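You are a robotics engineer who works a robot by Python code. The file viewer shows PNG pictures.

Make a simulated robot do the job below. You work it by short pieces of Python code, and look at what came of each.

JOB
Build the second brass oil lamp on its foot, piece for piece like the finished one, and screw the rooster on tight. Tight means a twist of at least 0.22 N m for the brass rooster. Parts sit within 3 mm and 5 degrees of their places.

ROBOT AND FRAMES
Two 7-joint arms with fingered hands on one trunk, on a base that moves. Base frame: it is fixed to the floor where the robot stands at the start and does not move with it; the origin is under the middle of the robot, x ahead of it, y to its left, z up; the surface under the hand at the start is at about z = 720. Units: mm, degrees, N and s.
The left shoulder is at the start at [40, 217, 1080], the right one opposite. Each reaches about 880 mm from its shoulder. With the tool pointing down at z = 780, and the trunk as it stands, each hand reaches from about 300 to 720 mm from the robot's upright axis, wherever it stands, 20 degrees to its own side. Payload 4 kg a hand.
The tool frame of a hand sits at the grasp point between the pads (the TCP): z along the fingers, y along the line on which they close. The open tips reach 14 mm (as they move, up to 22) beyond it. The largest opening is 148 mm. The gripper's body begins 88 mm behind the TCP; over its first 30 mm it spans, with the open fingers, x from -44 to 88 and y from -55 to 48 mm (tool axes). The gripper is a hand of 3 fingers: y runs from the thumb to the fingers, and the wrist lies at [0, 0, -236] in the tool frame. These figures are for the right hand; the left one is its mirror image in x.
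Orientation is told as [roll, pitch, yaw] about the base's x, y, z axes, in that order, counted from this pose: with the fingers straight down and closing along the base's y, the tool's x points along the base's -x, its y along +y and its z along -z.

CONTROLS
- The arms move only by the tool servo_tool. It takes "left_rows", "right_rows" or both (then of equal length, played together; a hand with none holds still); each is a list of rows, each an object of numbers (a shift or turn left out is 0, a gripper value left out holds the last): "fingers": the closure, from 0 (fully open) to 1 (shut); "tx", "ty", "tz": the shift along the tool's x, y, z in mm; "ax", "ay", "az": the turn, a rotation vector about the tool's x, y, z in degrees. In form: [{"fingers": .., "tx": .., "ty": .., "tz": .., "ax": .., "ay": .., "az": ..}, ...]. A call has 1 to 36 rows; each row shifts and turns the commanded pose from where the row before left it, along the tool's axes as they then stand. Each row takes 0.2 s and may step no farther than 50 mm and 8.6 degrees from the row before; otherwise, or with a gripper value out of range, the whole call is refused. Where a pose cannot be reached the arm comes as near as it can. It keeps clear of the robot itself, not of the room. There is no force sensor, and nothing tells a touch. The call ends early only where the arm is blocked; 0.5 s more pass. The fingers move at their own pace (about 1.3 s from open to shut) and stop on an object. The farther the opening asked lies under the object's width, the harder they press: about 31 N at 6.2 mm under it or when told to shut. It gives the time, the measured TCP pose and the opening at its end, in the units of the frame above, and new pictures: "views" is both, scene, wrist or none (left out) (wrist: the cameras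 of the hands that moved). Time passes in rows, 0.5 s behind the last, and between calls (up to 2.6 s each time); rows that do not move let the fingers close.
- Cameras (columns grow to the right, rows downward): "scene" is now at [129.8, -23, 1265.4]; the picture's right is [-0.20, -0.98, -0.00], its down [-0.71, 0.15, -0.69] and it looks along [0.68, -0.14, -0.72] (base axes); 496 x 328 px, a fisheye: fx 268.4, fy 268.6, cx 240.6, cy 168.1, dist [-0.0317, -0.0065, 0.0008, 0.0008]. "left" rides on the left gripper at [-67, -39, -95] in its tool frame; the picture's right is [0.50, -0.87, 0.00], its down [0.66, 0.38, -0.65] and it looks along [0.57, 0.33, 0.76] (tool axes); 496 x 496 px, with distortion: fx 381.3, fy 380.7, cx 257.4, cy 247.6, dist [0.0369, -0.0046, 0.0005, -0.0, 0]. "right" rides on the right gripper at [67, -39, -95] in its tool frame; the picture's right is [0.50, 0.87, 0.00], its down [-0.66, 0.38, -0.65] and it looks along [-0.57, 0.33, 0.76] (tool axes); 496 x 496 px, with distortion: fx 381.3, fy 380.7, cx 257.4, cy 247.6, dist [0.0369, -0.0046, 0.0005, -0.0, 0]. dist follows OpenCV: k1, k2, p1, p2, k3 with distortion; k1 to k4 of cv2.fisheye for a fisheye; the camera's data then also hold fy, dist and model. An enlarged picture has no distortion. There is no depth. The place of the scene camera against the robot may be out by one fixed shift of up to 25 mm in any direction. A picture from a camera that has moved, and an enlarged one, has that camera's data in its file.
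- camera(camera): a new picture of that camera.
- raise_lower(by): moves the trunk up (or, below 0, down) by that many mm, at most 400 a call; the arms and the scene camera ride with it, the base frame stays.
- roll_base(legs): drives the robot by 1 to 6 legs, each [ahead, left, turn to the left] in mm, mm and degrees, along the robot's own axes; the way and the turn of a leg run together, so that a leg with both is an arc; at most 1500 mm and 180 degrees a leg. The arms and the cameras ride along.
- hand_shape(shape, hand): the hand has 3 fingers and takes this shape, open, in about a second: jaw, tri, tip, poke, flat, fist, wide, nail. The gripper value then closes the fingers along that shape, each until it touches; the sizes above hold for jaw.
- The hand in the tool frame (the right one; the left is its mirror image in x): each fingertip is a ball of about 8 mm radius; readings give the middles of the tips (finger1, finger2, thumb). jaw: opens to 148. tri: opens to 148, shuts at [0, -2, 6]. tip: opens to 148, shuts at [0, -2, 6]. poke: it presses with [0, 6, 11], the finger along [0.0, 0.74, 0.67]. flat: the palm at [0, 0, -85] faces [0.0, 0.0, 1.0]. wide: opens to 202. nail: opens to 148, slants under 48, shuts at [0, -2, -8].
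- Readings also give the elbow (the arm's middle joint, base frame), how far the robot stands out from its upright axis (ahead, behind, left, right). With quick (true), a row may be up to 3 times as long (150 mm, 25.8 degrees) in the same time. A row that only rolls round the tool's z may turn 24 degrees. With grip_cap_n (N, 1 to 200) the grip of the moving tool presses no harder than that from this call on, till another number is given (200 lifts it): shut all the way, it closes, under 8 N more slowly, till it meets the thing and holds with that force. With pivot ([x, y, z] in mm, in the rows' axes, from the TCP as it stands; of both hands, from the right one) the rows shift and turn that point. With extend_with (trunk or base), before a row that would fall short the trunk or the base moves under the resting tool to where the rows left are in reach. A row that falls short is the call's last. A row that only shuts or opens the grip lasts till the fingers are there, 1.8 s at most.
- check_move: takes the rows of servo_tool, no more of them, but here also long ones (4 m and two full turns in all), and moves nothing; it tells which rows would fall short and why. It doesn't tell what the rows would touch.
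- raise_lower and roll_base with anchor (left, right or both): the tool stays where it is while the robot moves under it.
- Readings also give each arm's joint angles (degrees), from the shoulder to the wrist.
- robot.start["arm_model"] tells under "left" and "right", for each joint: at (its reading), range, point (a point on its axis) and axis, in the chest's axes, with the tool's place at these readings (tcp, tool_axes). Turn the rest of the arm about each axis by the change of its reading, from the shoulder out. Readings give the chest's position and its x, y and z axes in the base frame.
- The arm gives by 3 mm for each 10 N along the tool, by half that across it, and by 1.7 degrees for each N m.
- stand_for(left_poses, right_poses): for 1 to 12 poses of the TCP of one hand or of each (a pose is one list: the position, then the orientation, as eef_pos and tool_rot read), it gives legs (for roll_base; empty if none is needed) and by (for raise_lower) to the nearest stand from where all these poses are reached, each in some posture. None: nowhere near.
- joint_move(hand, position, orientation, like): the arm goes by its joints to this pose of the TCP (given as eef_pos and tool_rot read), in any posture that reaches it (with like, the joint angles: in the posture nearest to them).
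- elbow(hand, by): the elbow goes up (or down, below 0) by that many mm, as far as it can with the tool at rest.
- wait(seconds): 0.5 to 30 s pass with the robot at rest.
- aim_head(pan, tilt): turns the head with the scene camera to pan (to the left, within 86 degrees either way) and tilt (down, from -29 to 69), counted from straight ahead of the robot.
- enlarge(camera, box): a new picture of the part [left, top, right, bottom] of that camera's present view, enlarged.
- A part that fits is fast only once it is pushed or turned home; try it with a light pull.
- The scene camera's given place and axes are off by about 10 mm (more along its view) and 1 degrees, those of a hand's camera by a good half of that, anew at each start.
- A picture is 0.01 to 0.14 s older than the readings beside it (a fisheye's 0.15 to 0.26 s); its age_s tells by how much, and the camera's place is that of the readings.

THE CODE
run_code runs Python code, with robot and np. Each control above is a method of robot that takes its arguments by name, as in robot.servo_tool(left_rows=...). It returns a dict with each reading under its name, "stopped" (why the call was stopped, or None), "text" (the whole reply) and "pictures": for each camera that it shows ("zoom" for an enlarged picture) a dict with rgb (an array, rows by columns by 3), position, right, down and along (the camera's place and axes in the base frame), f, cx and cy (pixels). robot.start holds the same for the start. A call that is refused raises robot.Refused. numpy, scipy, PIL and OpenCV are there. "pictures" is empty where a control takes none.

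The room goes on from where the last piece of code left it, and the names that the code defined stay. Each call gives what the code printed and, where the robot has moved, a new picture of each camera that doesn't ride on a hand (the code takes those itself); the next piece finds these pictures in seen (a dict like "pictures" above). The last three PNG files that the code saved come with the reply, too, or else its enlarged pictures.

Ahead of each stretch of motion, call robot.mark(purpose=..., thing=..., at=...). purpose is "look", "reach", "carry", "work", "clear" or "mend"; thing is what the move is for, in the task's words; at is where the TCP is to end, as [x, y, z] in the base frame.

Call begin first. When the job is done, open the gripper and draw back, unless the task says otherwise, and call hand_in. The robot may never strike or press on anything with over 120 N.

Request:
begin()

```text
The code runs in /workdir/runs/start0.
time: 0.0
left_eef_pos: [451.0, 41.7, 972.9]
left_tool_rot: [0.0, 0.2, 0.1]
left_opening: 147.9
left_shape: jaw
left_fingertips: [[-70.7, 41.2, 6.2], [70.3, 41.0, 6.2], [0.0, -82.1, 5.6]]
left_joint angles: [109.3, 19.8, -92.6, 100.9, -107.2, 110.1, -44.8]
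left_elbow: [375.2, 313.2, 1193.7]
right_eef_pos: [354.6, -283.3, 1027.3]
right_tool_rot: [0.0, 0.1, 0.0]
right_opening: 148.0
right_shape: jaw
right_fingertips: [[71.4, 40.7, 5.8], [-70.9, 40.8, 6.1], [-0.3, -81.6, 6.4]]
right_joint angles: [106.4, 58.5, -71.8, 123.4, -121.1, 144.4, 104.0]
right_elbow: [244.3, -513.3, 1150.2]
trunk travel left (down, up): [-250.0, 256.0]
robot x, y, heading: [-1.0, 0.6, -0.1]
stands out: [545.0, 276.0, 368.0, 585.0]
chest position: [2.4, -1.0, 1083.0]
chest axes: [[1.0, 0.0, -0.0031], [0.0, 1.0, 0.0008], [0.0031, -0.0008, 1.0]]
head pan, tilt: [-11.8, 46.2]
at 0 s; pictures: scene
```

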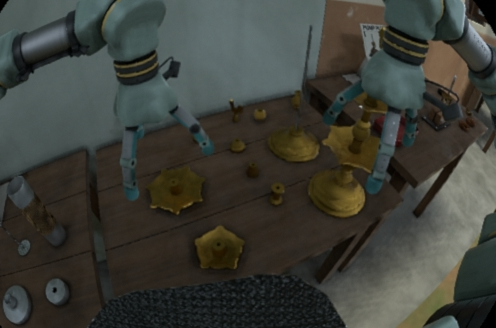

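```python
from PIL import Image
import cv2
def save(p,name,scale=1):
    im=Image.fromarray(p['rgb'])
    if scale!=1: im=im.resize((int(im.width*scale),int(im.height*scale)),Image.LANCZOS)
    im.save(name)
print(robot.start.keys())
print(robot.start['arm_model'])
r=robot.camera(camera='scene'); S0=r['pictures']['scene']; print({k:v for k,v in S0.items() if k!='rgb'})
save(S0,'s0.png',3)
r=robot.camera(camera='left'); L0=r['pictures']['left'];save(L0,'l0.png',2)
r=robot.camera(camera='right'); R0=r['pictures']['right'];save(R0,'r0.png',2)
print(r['text'])
```

```text
dict_keys(['stopped', 'text', 'time', 'left_eef_pos', 'left_tool_rot', 'left_opening', 'left_shape', 'left_fingertips', 'left_joint angles', 'left_elbow', 'right_eef_pos', 'right_tool_rot', 'right_opening', 'right_shape', 'right_fingertips', 'right_joint angles', 'right_elbow', 'trunk travel left (down, up)', 'robot x, y, heading', 'stands out', 'chest position', 'chest axes', 'head pan, tilt', 'pictures', 'arm_model'])
{'left': {'at': [109.29, 19.78, -92.65, 100.91, -107.17, 110.11, -44.76], 'range': [[-66.0, 170.0], [-23.0, 147.0], [-147.0, 147.0], [2.0, 144.0], [-164.0, 164.0], [-164.0, 164.0], [-172.0, 172.0]], 'point': [[36.7, 147.2, -2.3], [36.7, 217.4, -2.4], [133.9, 254.5, 31.9], [370.7, 312.8, 114.1], [413.1, 229.7, 124.6], [443.3, 43.3, 126.4], [443.6, 43.3, 71.4]], 'axis': [[0.0, -1.0, 0.0008], [-0.3333, 0.0007, 0.9428], [-0.8872, -0.3387, -0.3133], [0.3182, 0.0427, -0.9471], [-0.1602, 0.987, -0.0093], [0.6116, 0.6107, 0.5029], [-0.0053, 0.0007, 1.0]], 'slides': [False, False, False, False, False, False, False], 'tcp': [444.6, 43.1, -109.3], 'tool_axes': [[-1.0, -0.001, -0.0053], [-0.001, 1.0, -0.0007], [0.0053, -0.0007, -1.0]]}, 'right': {'at': [106.37, 58.53, -71.76, 123.44, -121.09, 144.41, 103.95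], 'range': [[-66.0, 170.0], [-23.0, 147.0], [-147.0, 147.0], [2.0, 144.0], [-164.0, 164.0], [-164.0, 164.0], [-172.0, 172.0]], 'point': [[36.7, -145.6, -2.1], [36.7, -215.7, -2.1], [91.5, -309.2, 14.3], [240.1, -512.3, 68.4], [290.5, -446.9, 113.0], [346.8, -279.9, 181.0], [347.1, -279.9, 126.0]], 'axis': [[0.0, -1.0, 0.0008], [0.2848, -0.0007, -0.9586], [0.5005, -0.8528, 0.1493], [-0.5264, -0.1628, 0.8345], [0.2977, 0.8841, 0.3602], [-0.2063, 0.8398, -0.5022], [0.0053, -0.0011, -1.0]], 'slides': [False, False, False, False, False, False, False], 'tcp': [348.0, -280.1, -54.7], 'tool_axes': [[-1.0, -0.0001, -0.0053], [-0.0001, 1.0, -0.0011], [0.0053, -0.0011, -1.0]]}}
{'position': array([ 129.8,  -23. , 1265.4]), 'right': array([-2.038e-01, -9.790e-01, -1.000e-04]), 'down': array([-0.7084,  0.1475, -0.6902]), 'along': array([ 0.6758, -0.1406, -0.7236]), 'f': 268.4, 'cx': 240.6, 'cy': 168.1, 'fy': 268.6, 'dist': array([-0.0317, -0.0065,  0.0008,  0.0008]), 'model': 'fisheye', 'age_s': 0.227}
taken
at 0 s; pictures: s0.png, l0.png, r0.png
```

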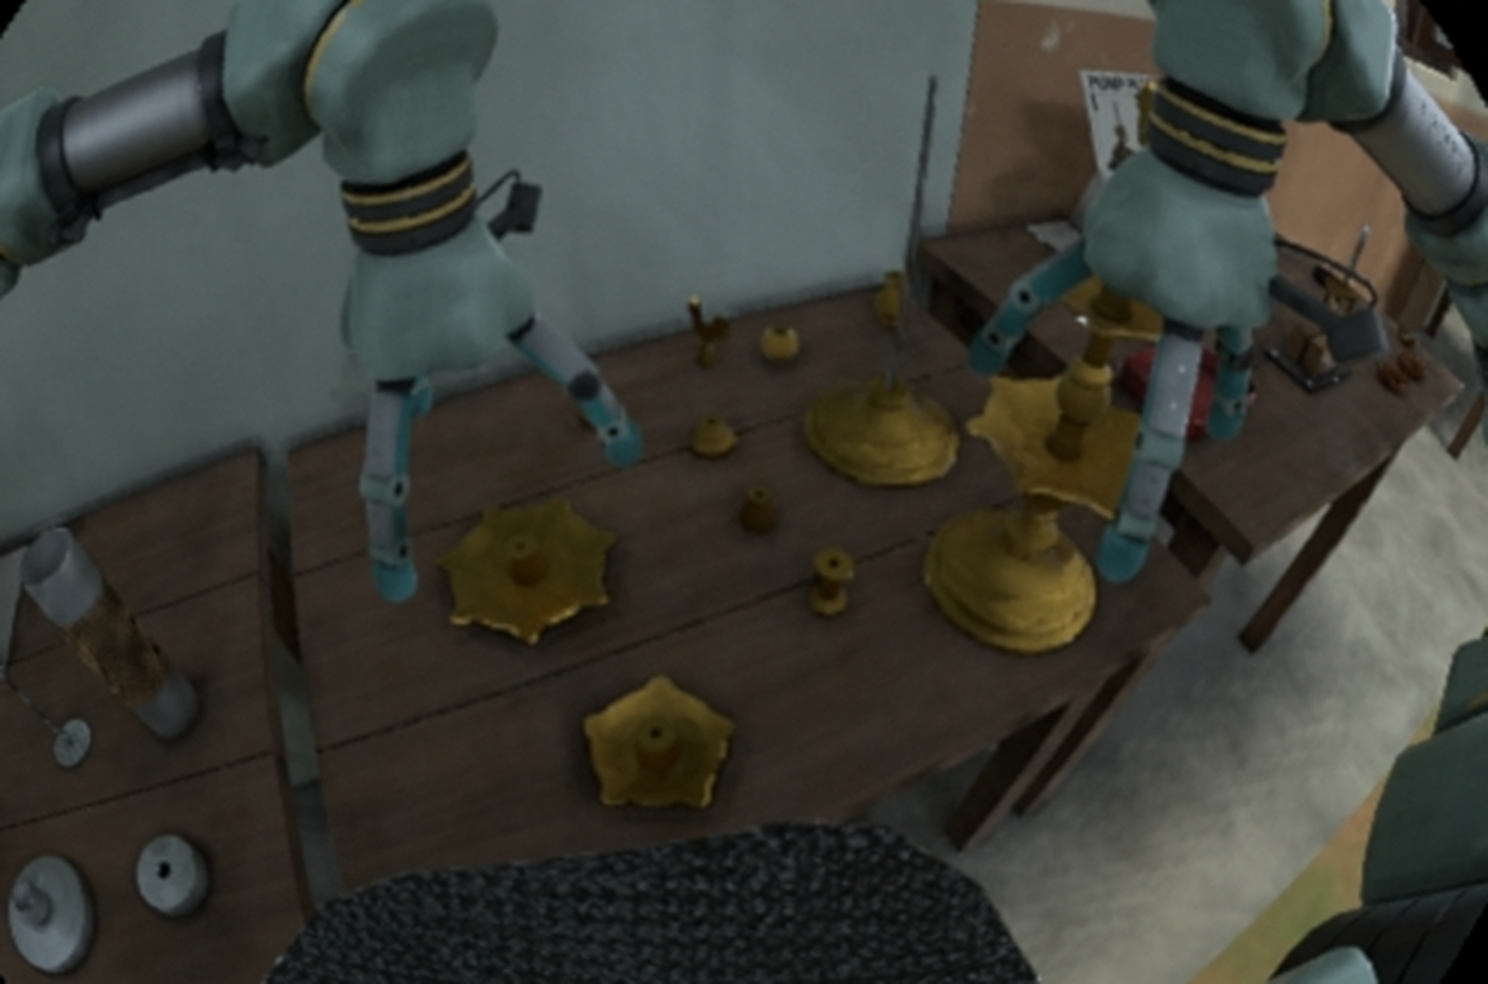

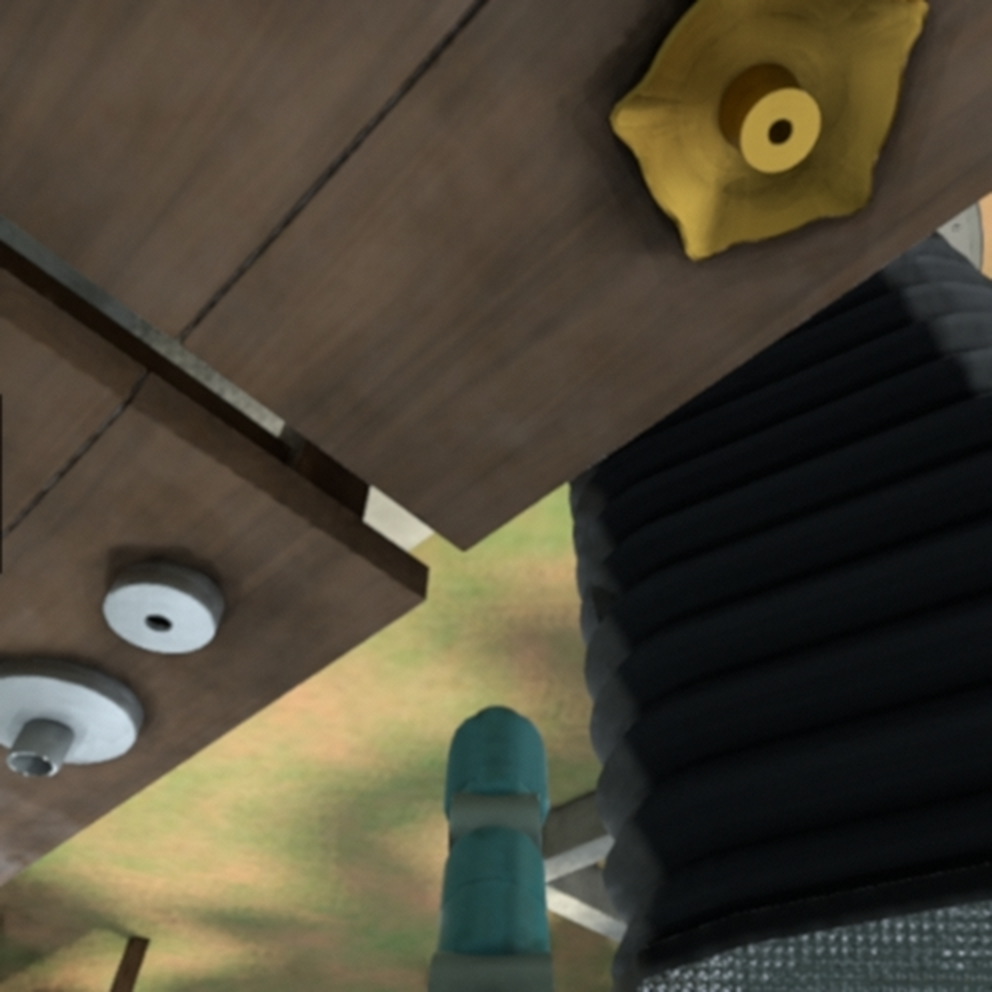

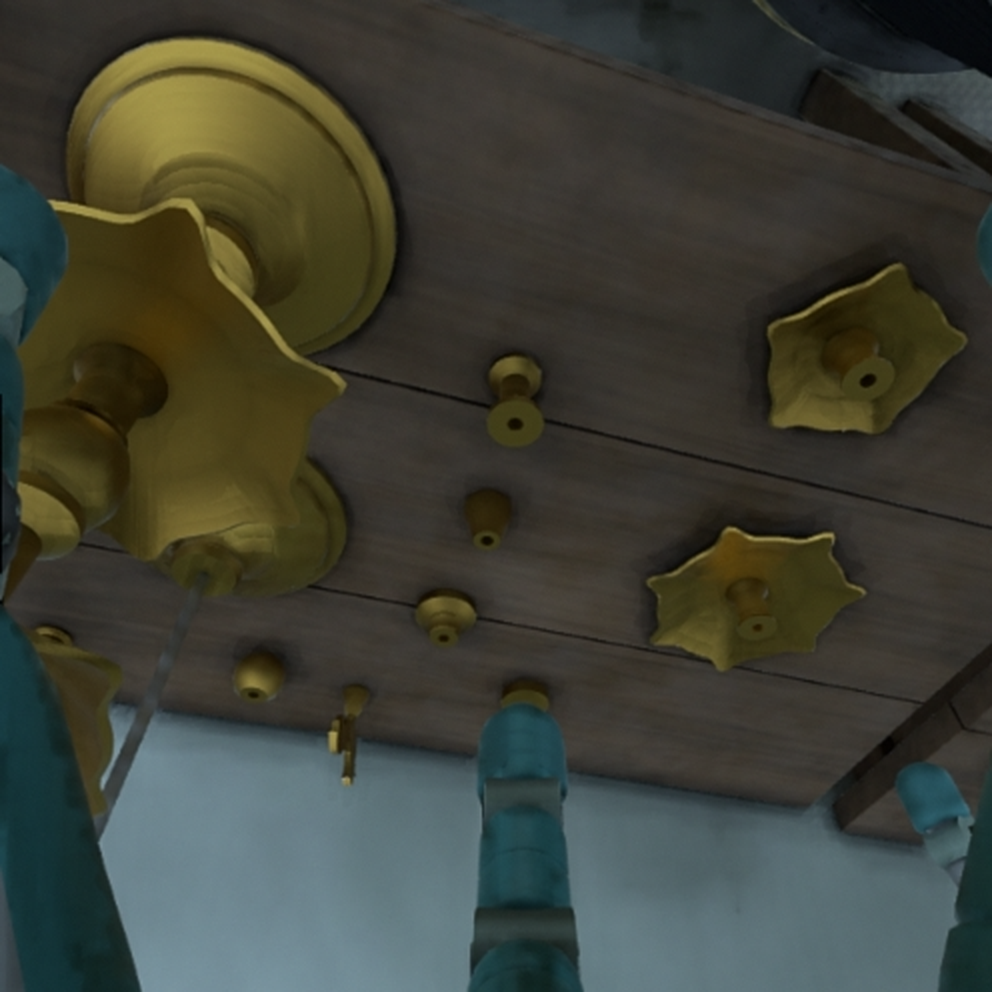

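```python
Z={}
def zoom(cam,box,name,scale=1):
    r=robot.enlarge(camera=cam,box=box); p=r['pictures']['zoom']; Z[name]=p; save(p,name+'.png',scale); 
    return p
p=zoom('scene',[300,10,430,230],'z1'); print(p['rgb'].shape,{k:v for k,v in p.items() if k!='rgb'})
p=zoom('scene',[180,80,320,220],'z2')
p=zoom('scene',[260,10,340,170],'z3')
```

```text
(496, 496, 3) {'position': array([ 129.8,  -23. , 1265.4]), 'right': array([-2.038e-01, -9.790e-01, -1.000e-04]), 'down': array([-0.7084,  0.1475, -0.6902]), 'along': array([ 0.6758, -0.1406, -0.7236]), 'f': 417.0, 'cx': -23.7, 'cy': 373.4, 'age_s': 0.227}
at 0 s; pictures: z1.png, z2.png, z3.png
```

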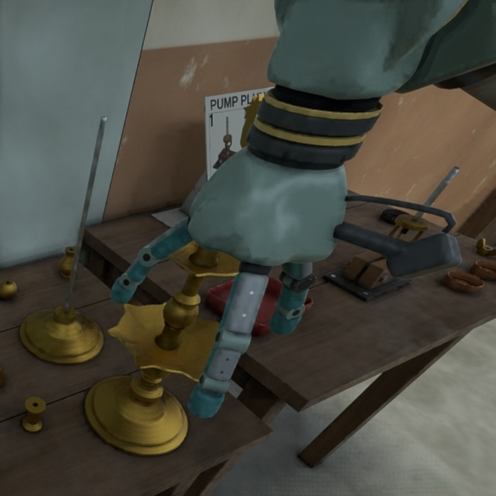

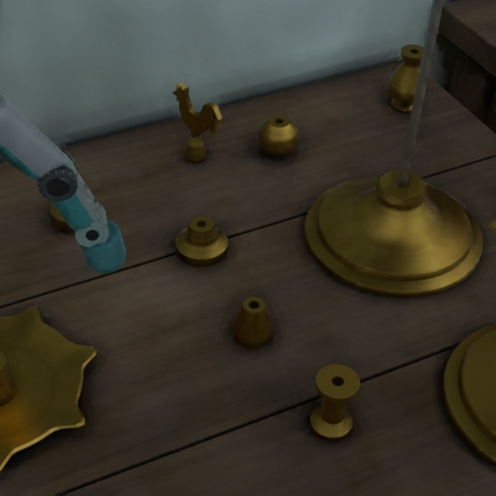

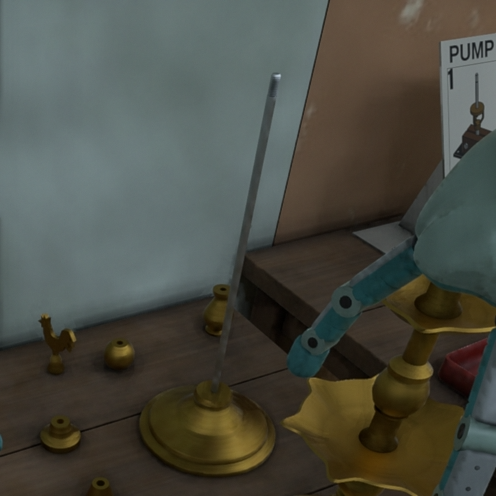

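```python
from scipy.spatial.transform import Rotation as Rot
np.set_printoptions(precision=1,suppress=True,linewidth=160)
def camR(p):
    M=np.array([p['right'],p['down'],p['along']],float).T
    U,_,Vt=np.linalg.svd(M); return U@Vt
def Kmat(p): return np.array([[p['f'],0,p['cx']],[0,p.get('fy',p['f']),p['cy']],[0,0,1.]])
def ray(p,u,v):
    pts=np.array([[[u,v]]],float)
    if p.get('model')=='fisheye':
        x,y=cv2.fisheye.undistortPoints(pts,Kmat(p),np.array(p['dist'],float))[0,0]
    elif 'dist' in p:
        x,y=cv2.undistortPoints(pts,Kmat(p),np.array(p['dist'],float))[0,0]
    else:
        x,y=(u-p['cx'])/p['f'],(v-p['cy'])/p['f']
    d=camR(p)@np.array([x,y,1.]); return np.array(p['position'],float),d/np.linalg.norm(d)
def proj(p,X):
    X=np.atleast_2d(np.array(X,float)); c=(X-p['position'])@camR(p)
    if p.get('model')=='fisheye':
        o=cv2.fisheye.projectPoints(c.reshape(-1,1,3),np.zeros(3),np.zeros(3),Kmat(p),np.array(p['dist'],float))[0].reshape(-1,2)
    elif 'dist' in p:
        o=cv2.projectPoints(c.reshape(-1,1,3),np.zeros(3),np.zeros(3),Kmat(p),np.array(p['dist'],float))[0].reshape(-1,2)
    else:
        o=np.c_[c[:,0]/c[:,2]*p['f']+p['cx'],c[:,1]/c[:,2]*p['f']+p['cy']]
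    return o if len(o)>1 else o[0]
def onz(p,u,v,z):
    o,d=ray(p,u,v); return o+d*(z-o[2])/d[2]
def tri(obs):
    A=np.zeros((3,3));b=np.zeros(3);rs=[]
    for p,u,v in obs:
        o,d=ray(p,u,v);M=np.eye(3)-np.outer(d,d);A+=M;b+=M@o;rs.append((o,M))
    X=np.linalg.solve(A,b); return X,[round(float(np.linalg.norm(M@(X-o))),1) for o,M in rs]
print({k:v for k,v in R0.items() if k!='rgb'})
print('spool top',tri([(R0,515/2,424/2),(Z['z2'],338,381)]))
print('cone top',tri([(R0,487/2,540/2),(Z['z2'],254,304)]))
print('bell top',tri([(R0,443/2,637/2),(Z['z2'],202,223)]))
print('ball top',tri([(R0,255/2,694/2),(Z['z2'],279,121)]))
print('5dish top',tri([(R0,867/2,380/2),(S0,656/3,733/3),(L0,780/2,131/2)]),tri([(R0,867/2,380/2),(L0,780/2,131/2)]))
print('7dish top',tri([(R0,757/2,627/2),(S0,522/3,545/3)]))
print('rod bottom',tri([(R0,203/2,578/2),(Z['z2'],404,184)]))
zoom('scene',[305,120,375,220],'z4',2)
zoom('scene',[340,70,400,150],'z5',2)
zoom('scene',[350,10,410,70],'z6',2)
```

```text
{'position': array([ 286.6, -320.3, 1123. ]), 'right': array([-0.5,  0.9,  0. ]), 'down': array([0.7, 0.4, 0.7]), 'along': array([ 0.6,  0.3, -0.8]), 'f': 381.3, 'cx': 257.4, 'cy': 247.6, 'fy': 380.7, 'dist': array([ 0., -0.,  0., -0.,  0.]), 'model': 'radial', 'age_s': 0.024}
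spool top (array([ 506.1, -193.8,  771.2]), [2.1, 2.1])
cone top (array([ 607.8, -156.8,  755.8]), [2.2, 2.2])
bell top (array([ 716.4, -135.7,  754. ]), [1.9, 1.9])
ball top (array([ 844.3, -238.6,  762.4]), [1.0, 1.0])
5dish top (array([391.8, -35.8, 759.9]), [3.9, 5.4, 4.8]) (array([390.2, -38.8, 759.3]), [3.1, 3.1])
7dish top (array([580.2,  52.7, 765.2]), [3.5, 3.5])
rod bottom (array([ 699.9, -312. ,  784.8]), [0.5, 0.5])
at 0 s; pictures: z4.png, z5.png, z6.png
```

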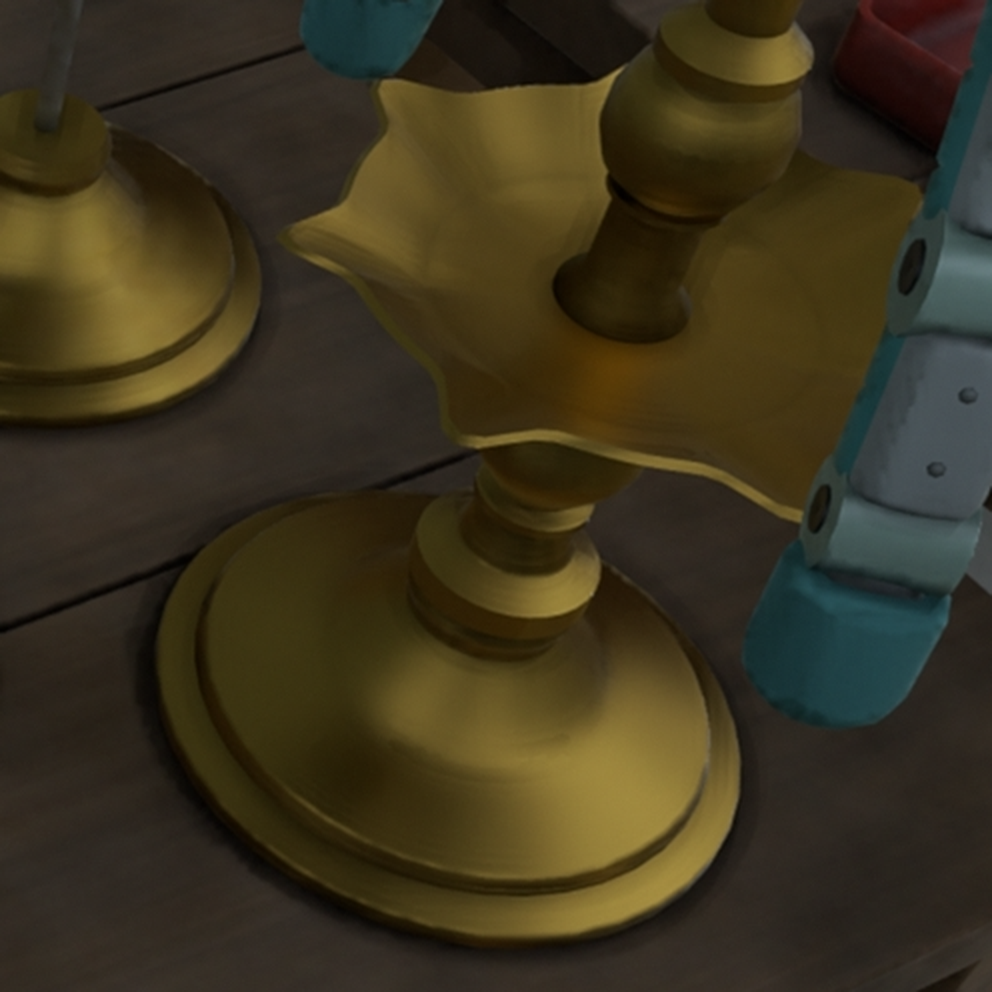

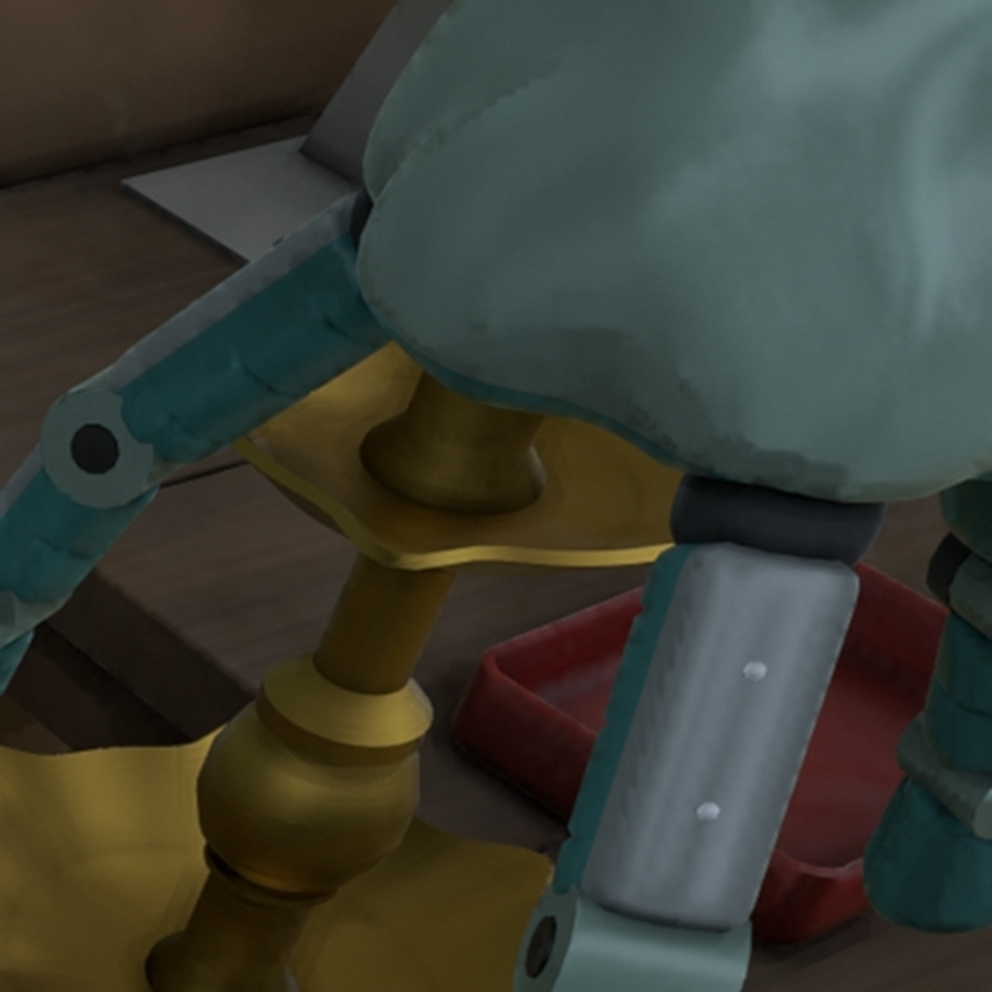

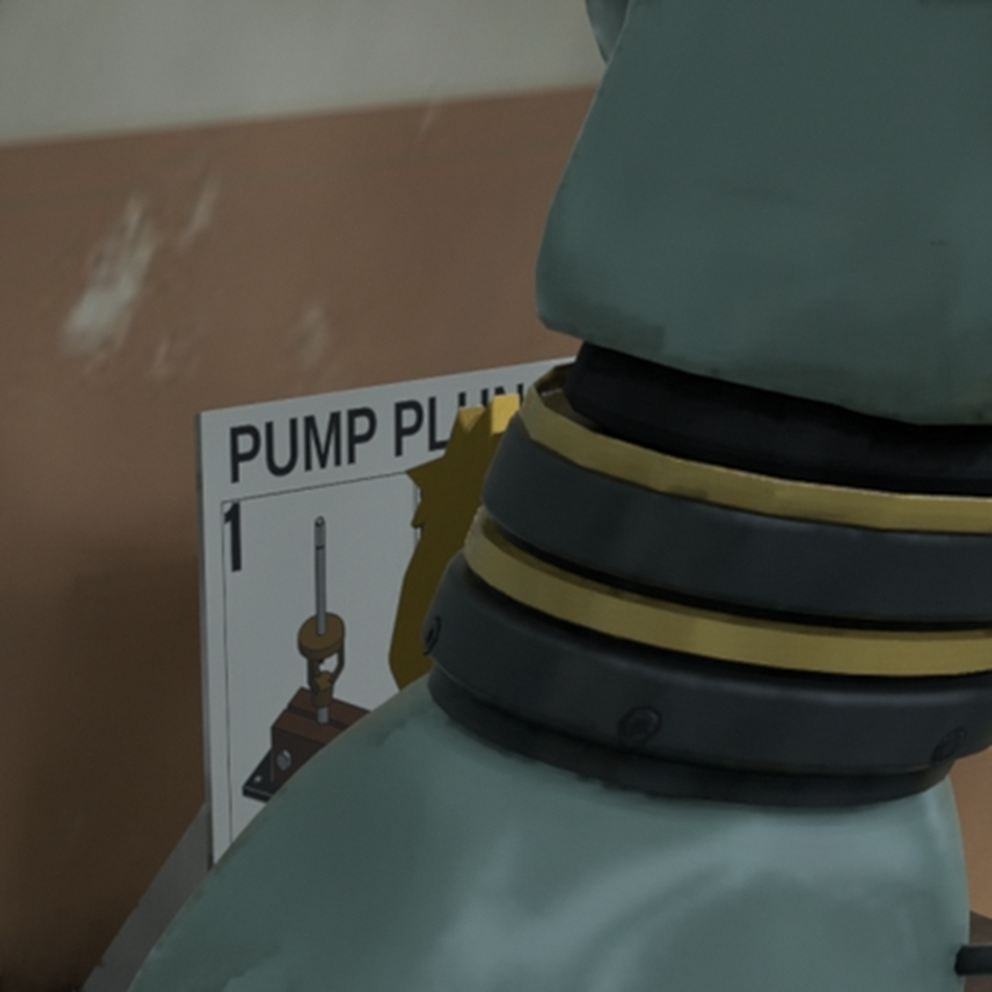

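```python
def montage(ps,name,cols=3,scale=1,flip=False):
    ims=[Image.fromarray(p['rgb'] if isinstance(p,dict) else p) for p in ps]
    ims=[i.resize((int(i.width*scale),int(i.height*scale)),Image.LANCZOS) for i in ims]
    if flip: ims=[i.rotate(180) for i in ims]
    w=max(i.width for i in ims);h=max(i.height for i in ims)
    rows=(len(ims)+cols-1)//cols
    M=Image.new('RGB',(w*cols,h*rows))
    for k,i in enumerate(ims): M.paste(i,((k%cols)*w,(k//cols)*h))
    M.save(name)
def bright(p,g=0.65):
    a=p['rgb'] if isinstance(p,dict) else p
    return (255*(a/255.)**g).astype(np.uint8)
def zat(cam,u,v,h):
    return robot.enlarge(camera=cam,box=[int(round(u-h)),int(round(v-h)),int(round(u+h)),int(round(v+h))])['pictures']['zoom']
loc={'bell':(238,146),'hid':(196,139),'rooster':(236,111),'ball':(260,115),'vase':(297,100),'cone':(253,170),'spool':(277,194)}
ZS={k:zat('scene',u,v,18) for k,(u,v) in loc.items()}
montage([bright(ZS[k]) for k in ['bell','hid','rooster','ball','vase','cone']],'m1.png')
locr={'bell':(223,308),'hid':(263,350),'rooster':(174,366),'ball':(129,338),'vase':(30,325),'cone':(244,260),'spool':(258,200)}
ZR={k:zat('right',u,v,30) for k,(u,v) in locr.items()}
montage([bright(ZR[k]) for k in ['bell','hid','rooster','ball','spool','cone']],'m2.png',flip=True)
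print('corner',onz(L0,465/2,548/2,720),onz(L0,990/2,192/2,720),onz(R0,430/2,2/2,720),onz(R0,985/2,190/2,720))
print('corner S',onz(S0,1205/3,600/3,720),onz(S0,292/3,452/3,720),onz(S0,910/3,287/3,720))
print('fin base',onz(S0,1010/3,585/3,725))
o,d=ray(Z['z3'],276,76); t=np.linalg.norm([700-o[0],-312-o[1]])/np.linalg.norm(d[:2]); print('rod top',o+t*d)
```

```text
corner [233.5 203.5 720. ] [ 305.5 -117.8  720. ] [ 356.  -323.5  720. ] [288.3 -41.1 720. ]
corner S [ 419.3 -559.3  720. ] [818.  329.6 720. ] [ 982.9 -459.2  720. ]
fin base [ 485.4 -358.4  725. ]
rod top [ 700.1 -311.8 1101.2]
at 0 s; pictures: m1.png, m2.png
```

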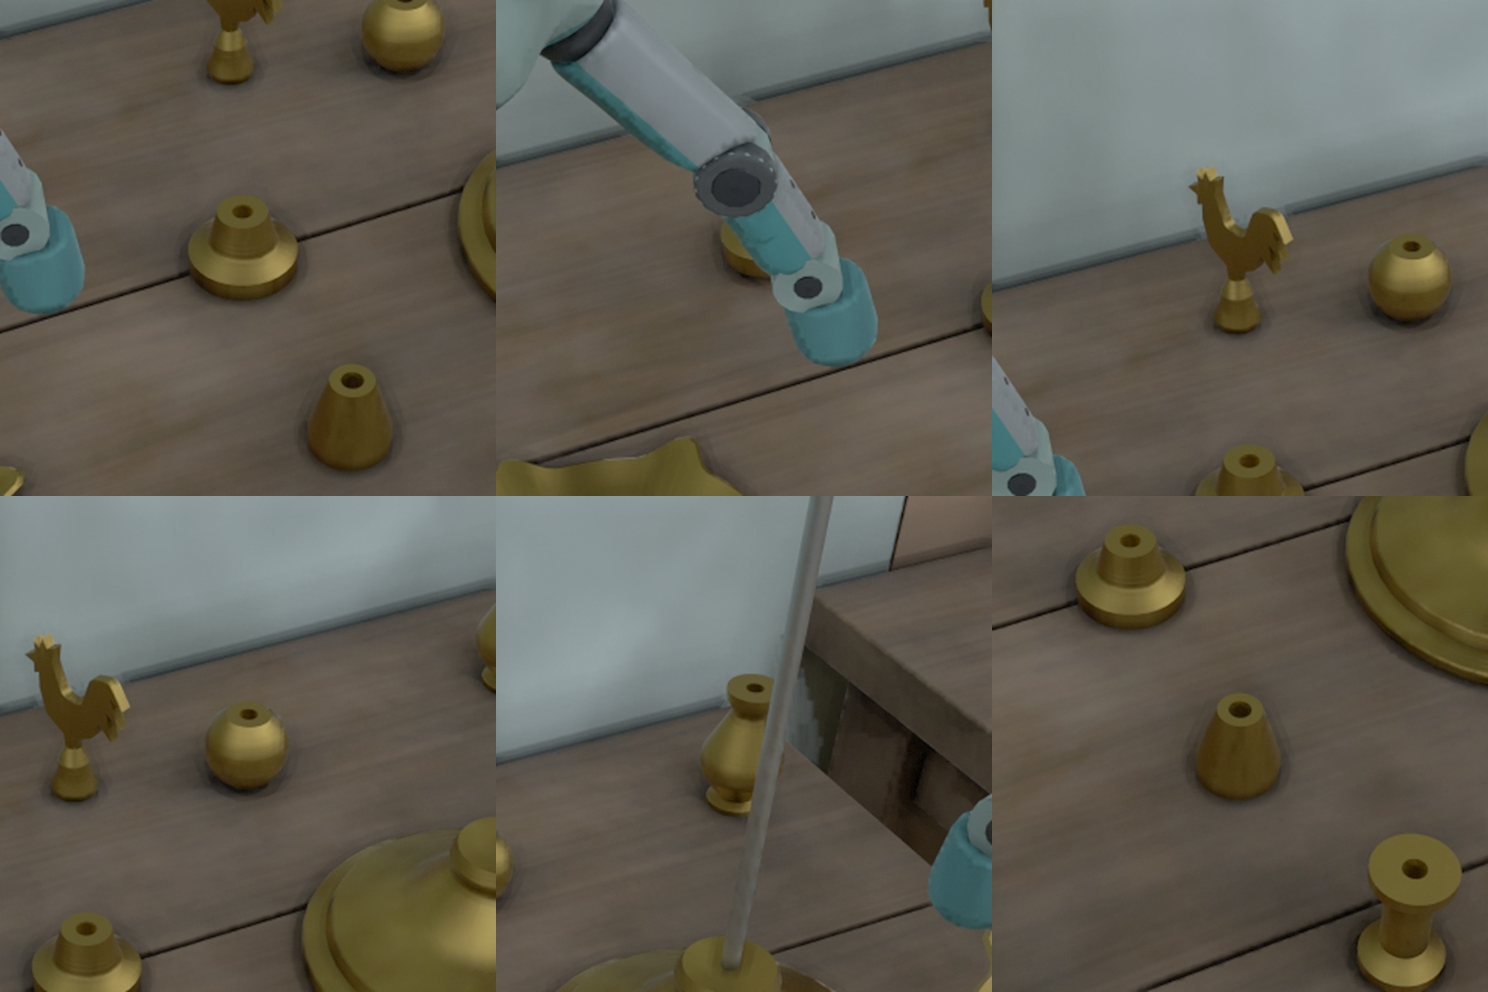

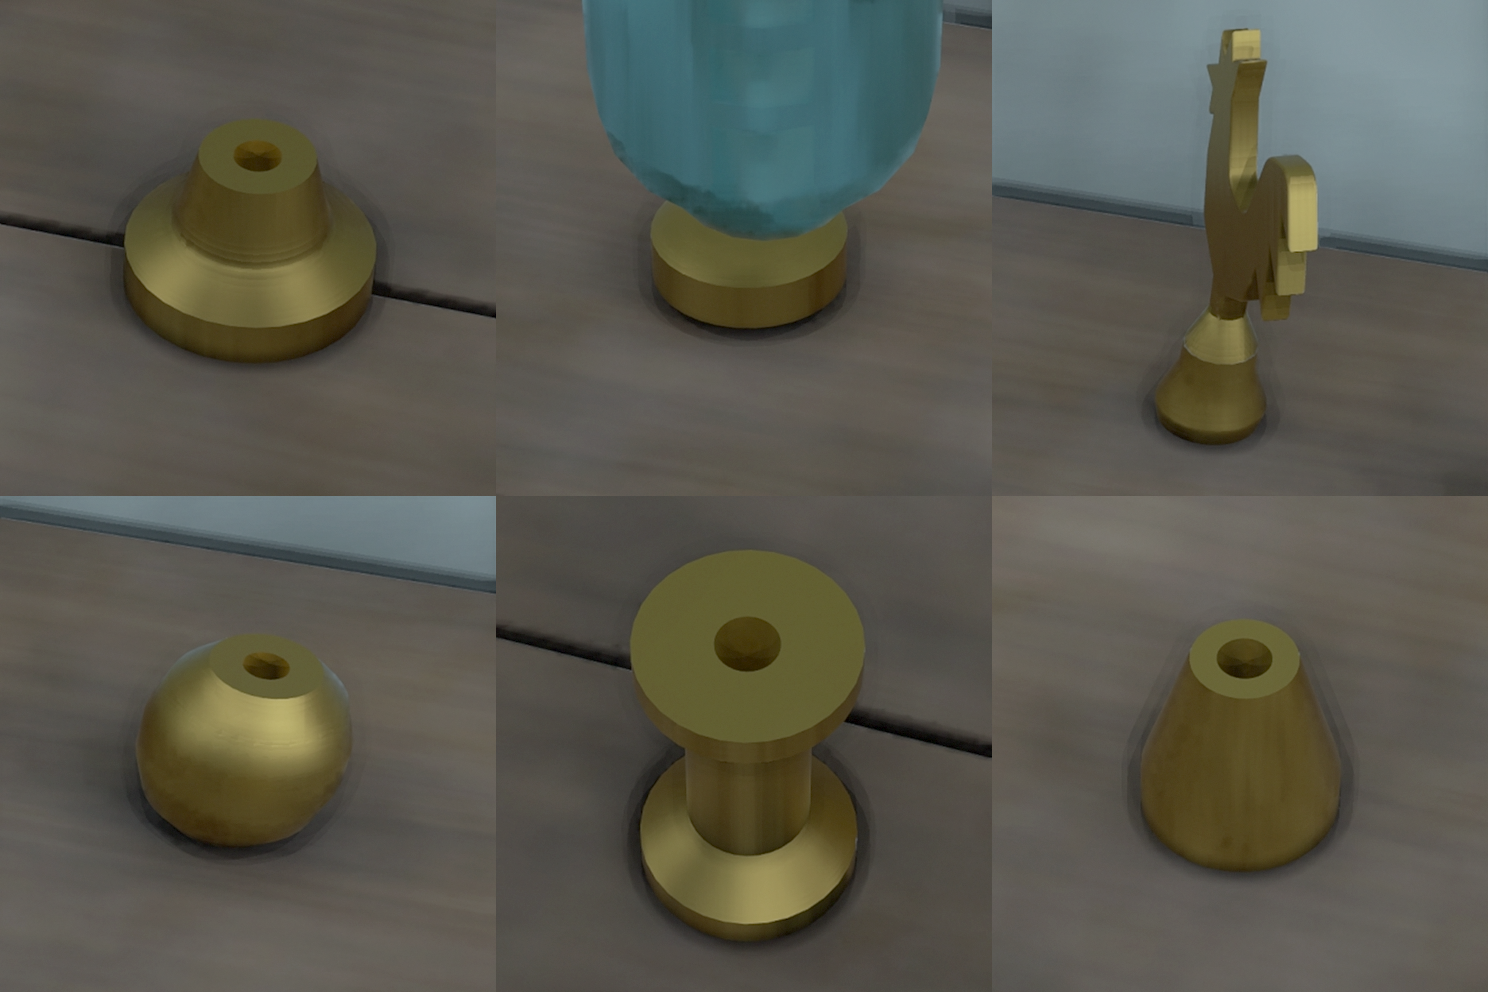

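```python
def zp(k,D,U,V,flip=False):
    u,v=U%496,V%496
    if flip: u,v=495-u,495-v
    return (D[k],u,v)
print('bell',tri([zp('bell',ZS,242,211),zp('bell',ZR,257,156,True)]))
print('ball',tri([zp('ball',ZS,249,714),zp('ball',ZR,266,666,True)]))
print('cone',tri([zp('cone',ZS,1240,709),zp('cone',ZR,1244,658,True)]))
print('spool',tri([zp('cone',ZS,1414,869),zp('spool',ZR,747,643,True)]))
print('rooster neck',tri([zp('rooster',ZS,1237,279),zp('rooster',ZR,1227,313,True)]))
print('rooster base',onz(*zp('rooster',ZS,1237,318),722),onz(*zp('rooster',ZR,1211,410,True),724))
print('vase base',onz(*zp('vase',ZS,735,800),722))
print('hid',onz(*zp('hid',ZR,749,272,True),722))
print('bell base',onz(*zp('bell',ZS,243,268),722),onz(*zp('bell',ZR,250,282,True),722))
# fingertips vs scene camera
def Rtool(rpy): return Rot.from_euler('xyz',rpy,degrees=True).as_matrix()@np.diag([-1.,1,-1])
st=robot.start
for h in ['left','right']:
    P=np.array(st[h+'_eef_pos']);Rm=Rtool(st[h+'_tool_rot'])
    for t in st[h+'_fingertips']:
        X=P+Rm@np.array(t); print(h,X,proj(S0,X)*3)
a=zat('scene',165,130,75); b=zat('scene',370,140,60)
c=robot.enlarge(camera='right',box=[180,330,340,490])['pictures']['zoom']
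d=robot.enlarge(camera='left',box=[300,0,470,170])['pictures']['zoom']; ZL5=d
montage([bright(x) for x in [a,b,c,d]],'m1.png',2,1.4)
e=robot.enlarge(camera='right',box=[310,230,445,365])['pictures']['zoom']; ZR7=e
f=robot.enlarge(camera='right',box=[370,115,496,241])['pictures']['zoom']; ZR5=f
g=zat('scene',176,190,34);ZS7=g
h=zat('scene',219,248,30);ZS5=h
montage([bright(e)[::-1,::-1],bright(f)[::-1,::-1],bright(g),bright(h)],'m2.png',2,1.4)
```

```text
bell (array([ 716.5, -134.9,  753.9]), [1.4, 1.4])
ball (array([ 845.4, -239.4,  762. ]), [0.5, 0.5])
cone (array([ 607.9, -156.7,  755.7]), [1.7, 1.7])
spool (array([ 506.4, -193.5,  770.7]), [1.9, 1.9])
rooster neck (array([ 850.4, -155.7,  751.9]), [0.6, 0.6])
rooster base [ 861.3 -157.3  722. ] [ 855.7 -154.4  724. ]
vase base [ 905. -399.  722.]
hid [785.6 -21.5 722. ]
bell base [ 717.9 -135.2  722. ] [ 716.4 -135.4  722. ]
left [521.6  83.  966.5] [422.4 413.6]
left [380.6  82.6 966.9] [406.9 593.9]
left [451.1 -40.4 967.3] [632.7 459.3]
right [ 283.2 -242.6 1021.6] [1146.6  567.2]
right [ 425.5 -242.5 1021.1] [1009.7  367.9]
right [ 354.9 -364.9 1020.9] [1239.   430.6]
at 0 s; pictures: m1.png, m2.png
```

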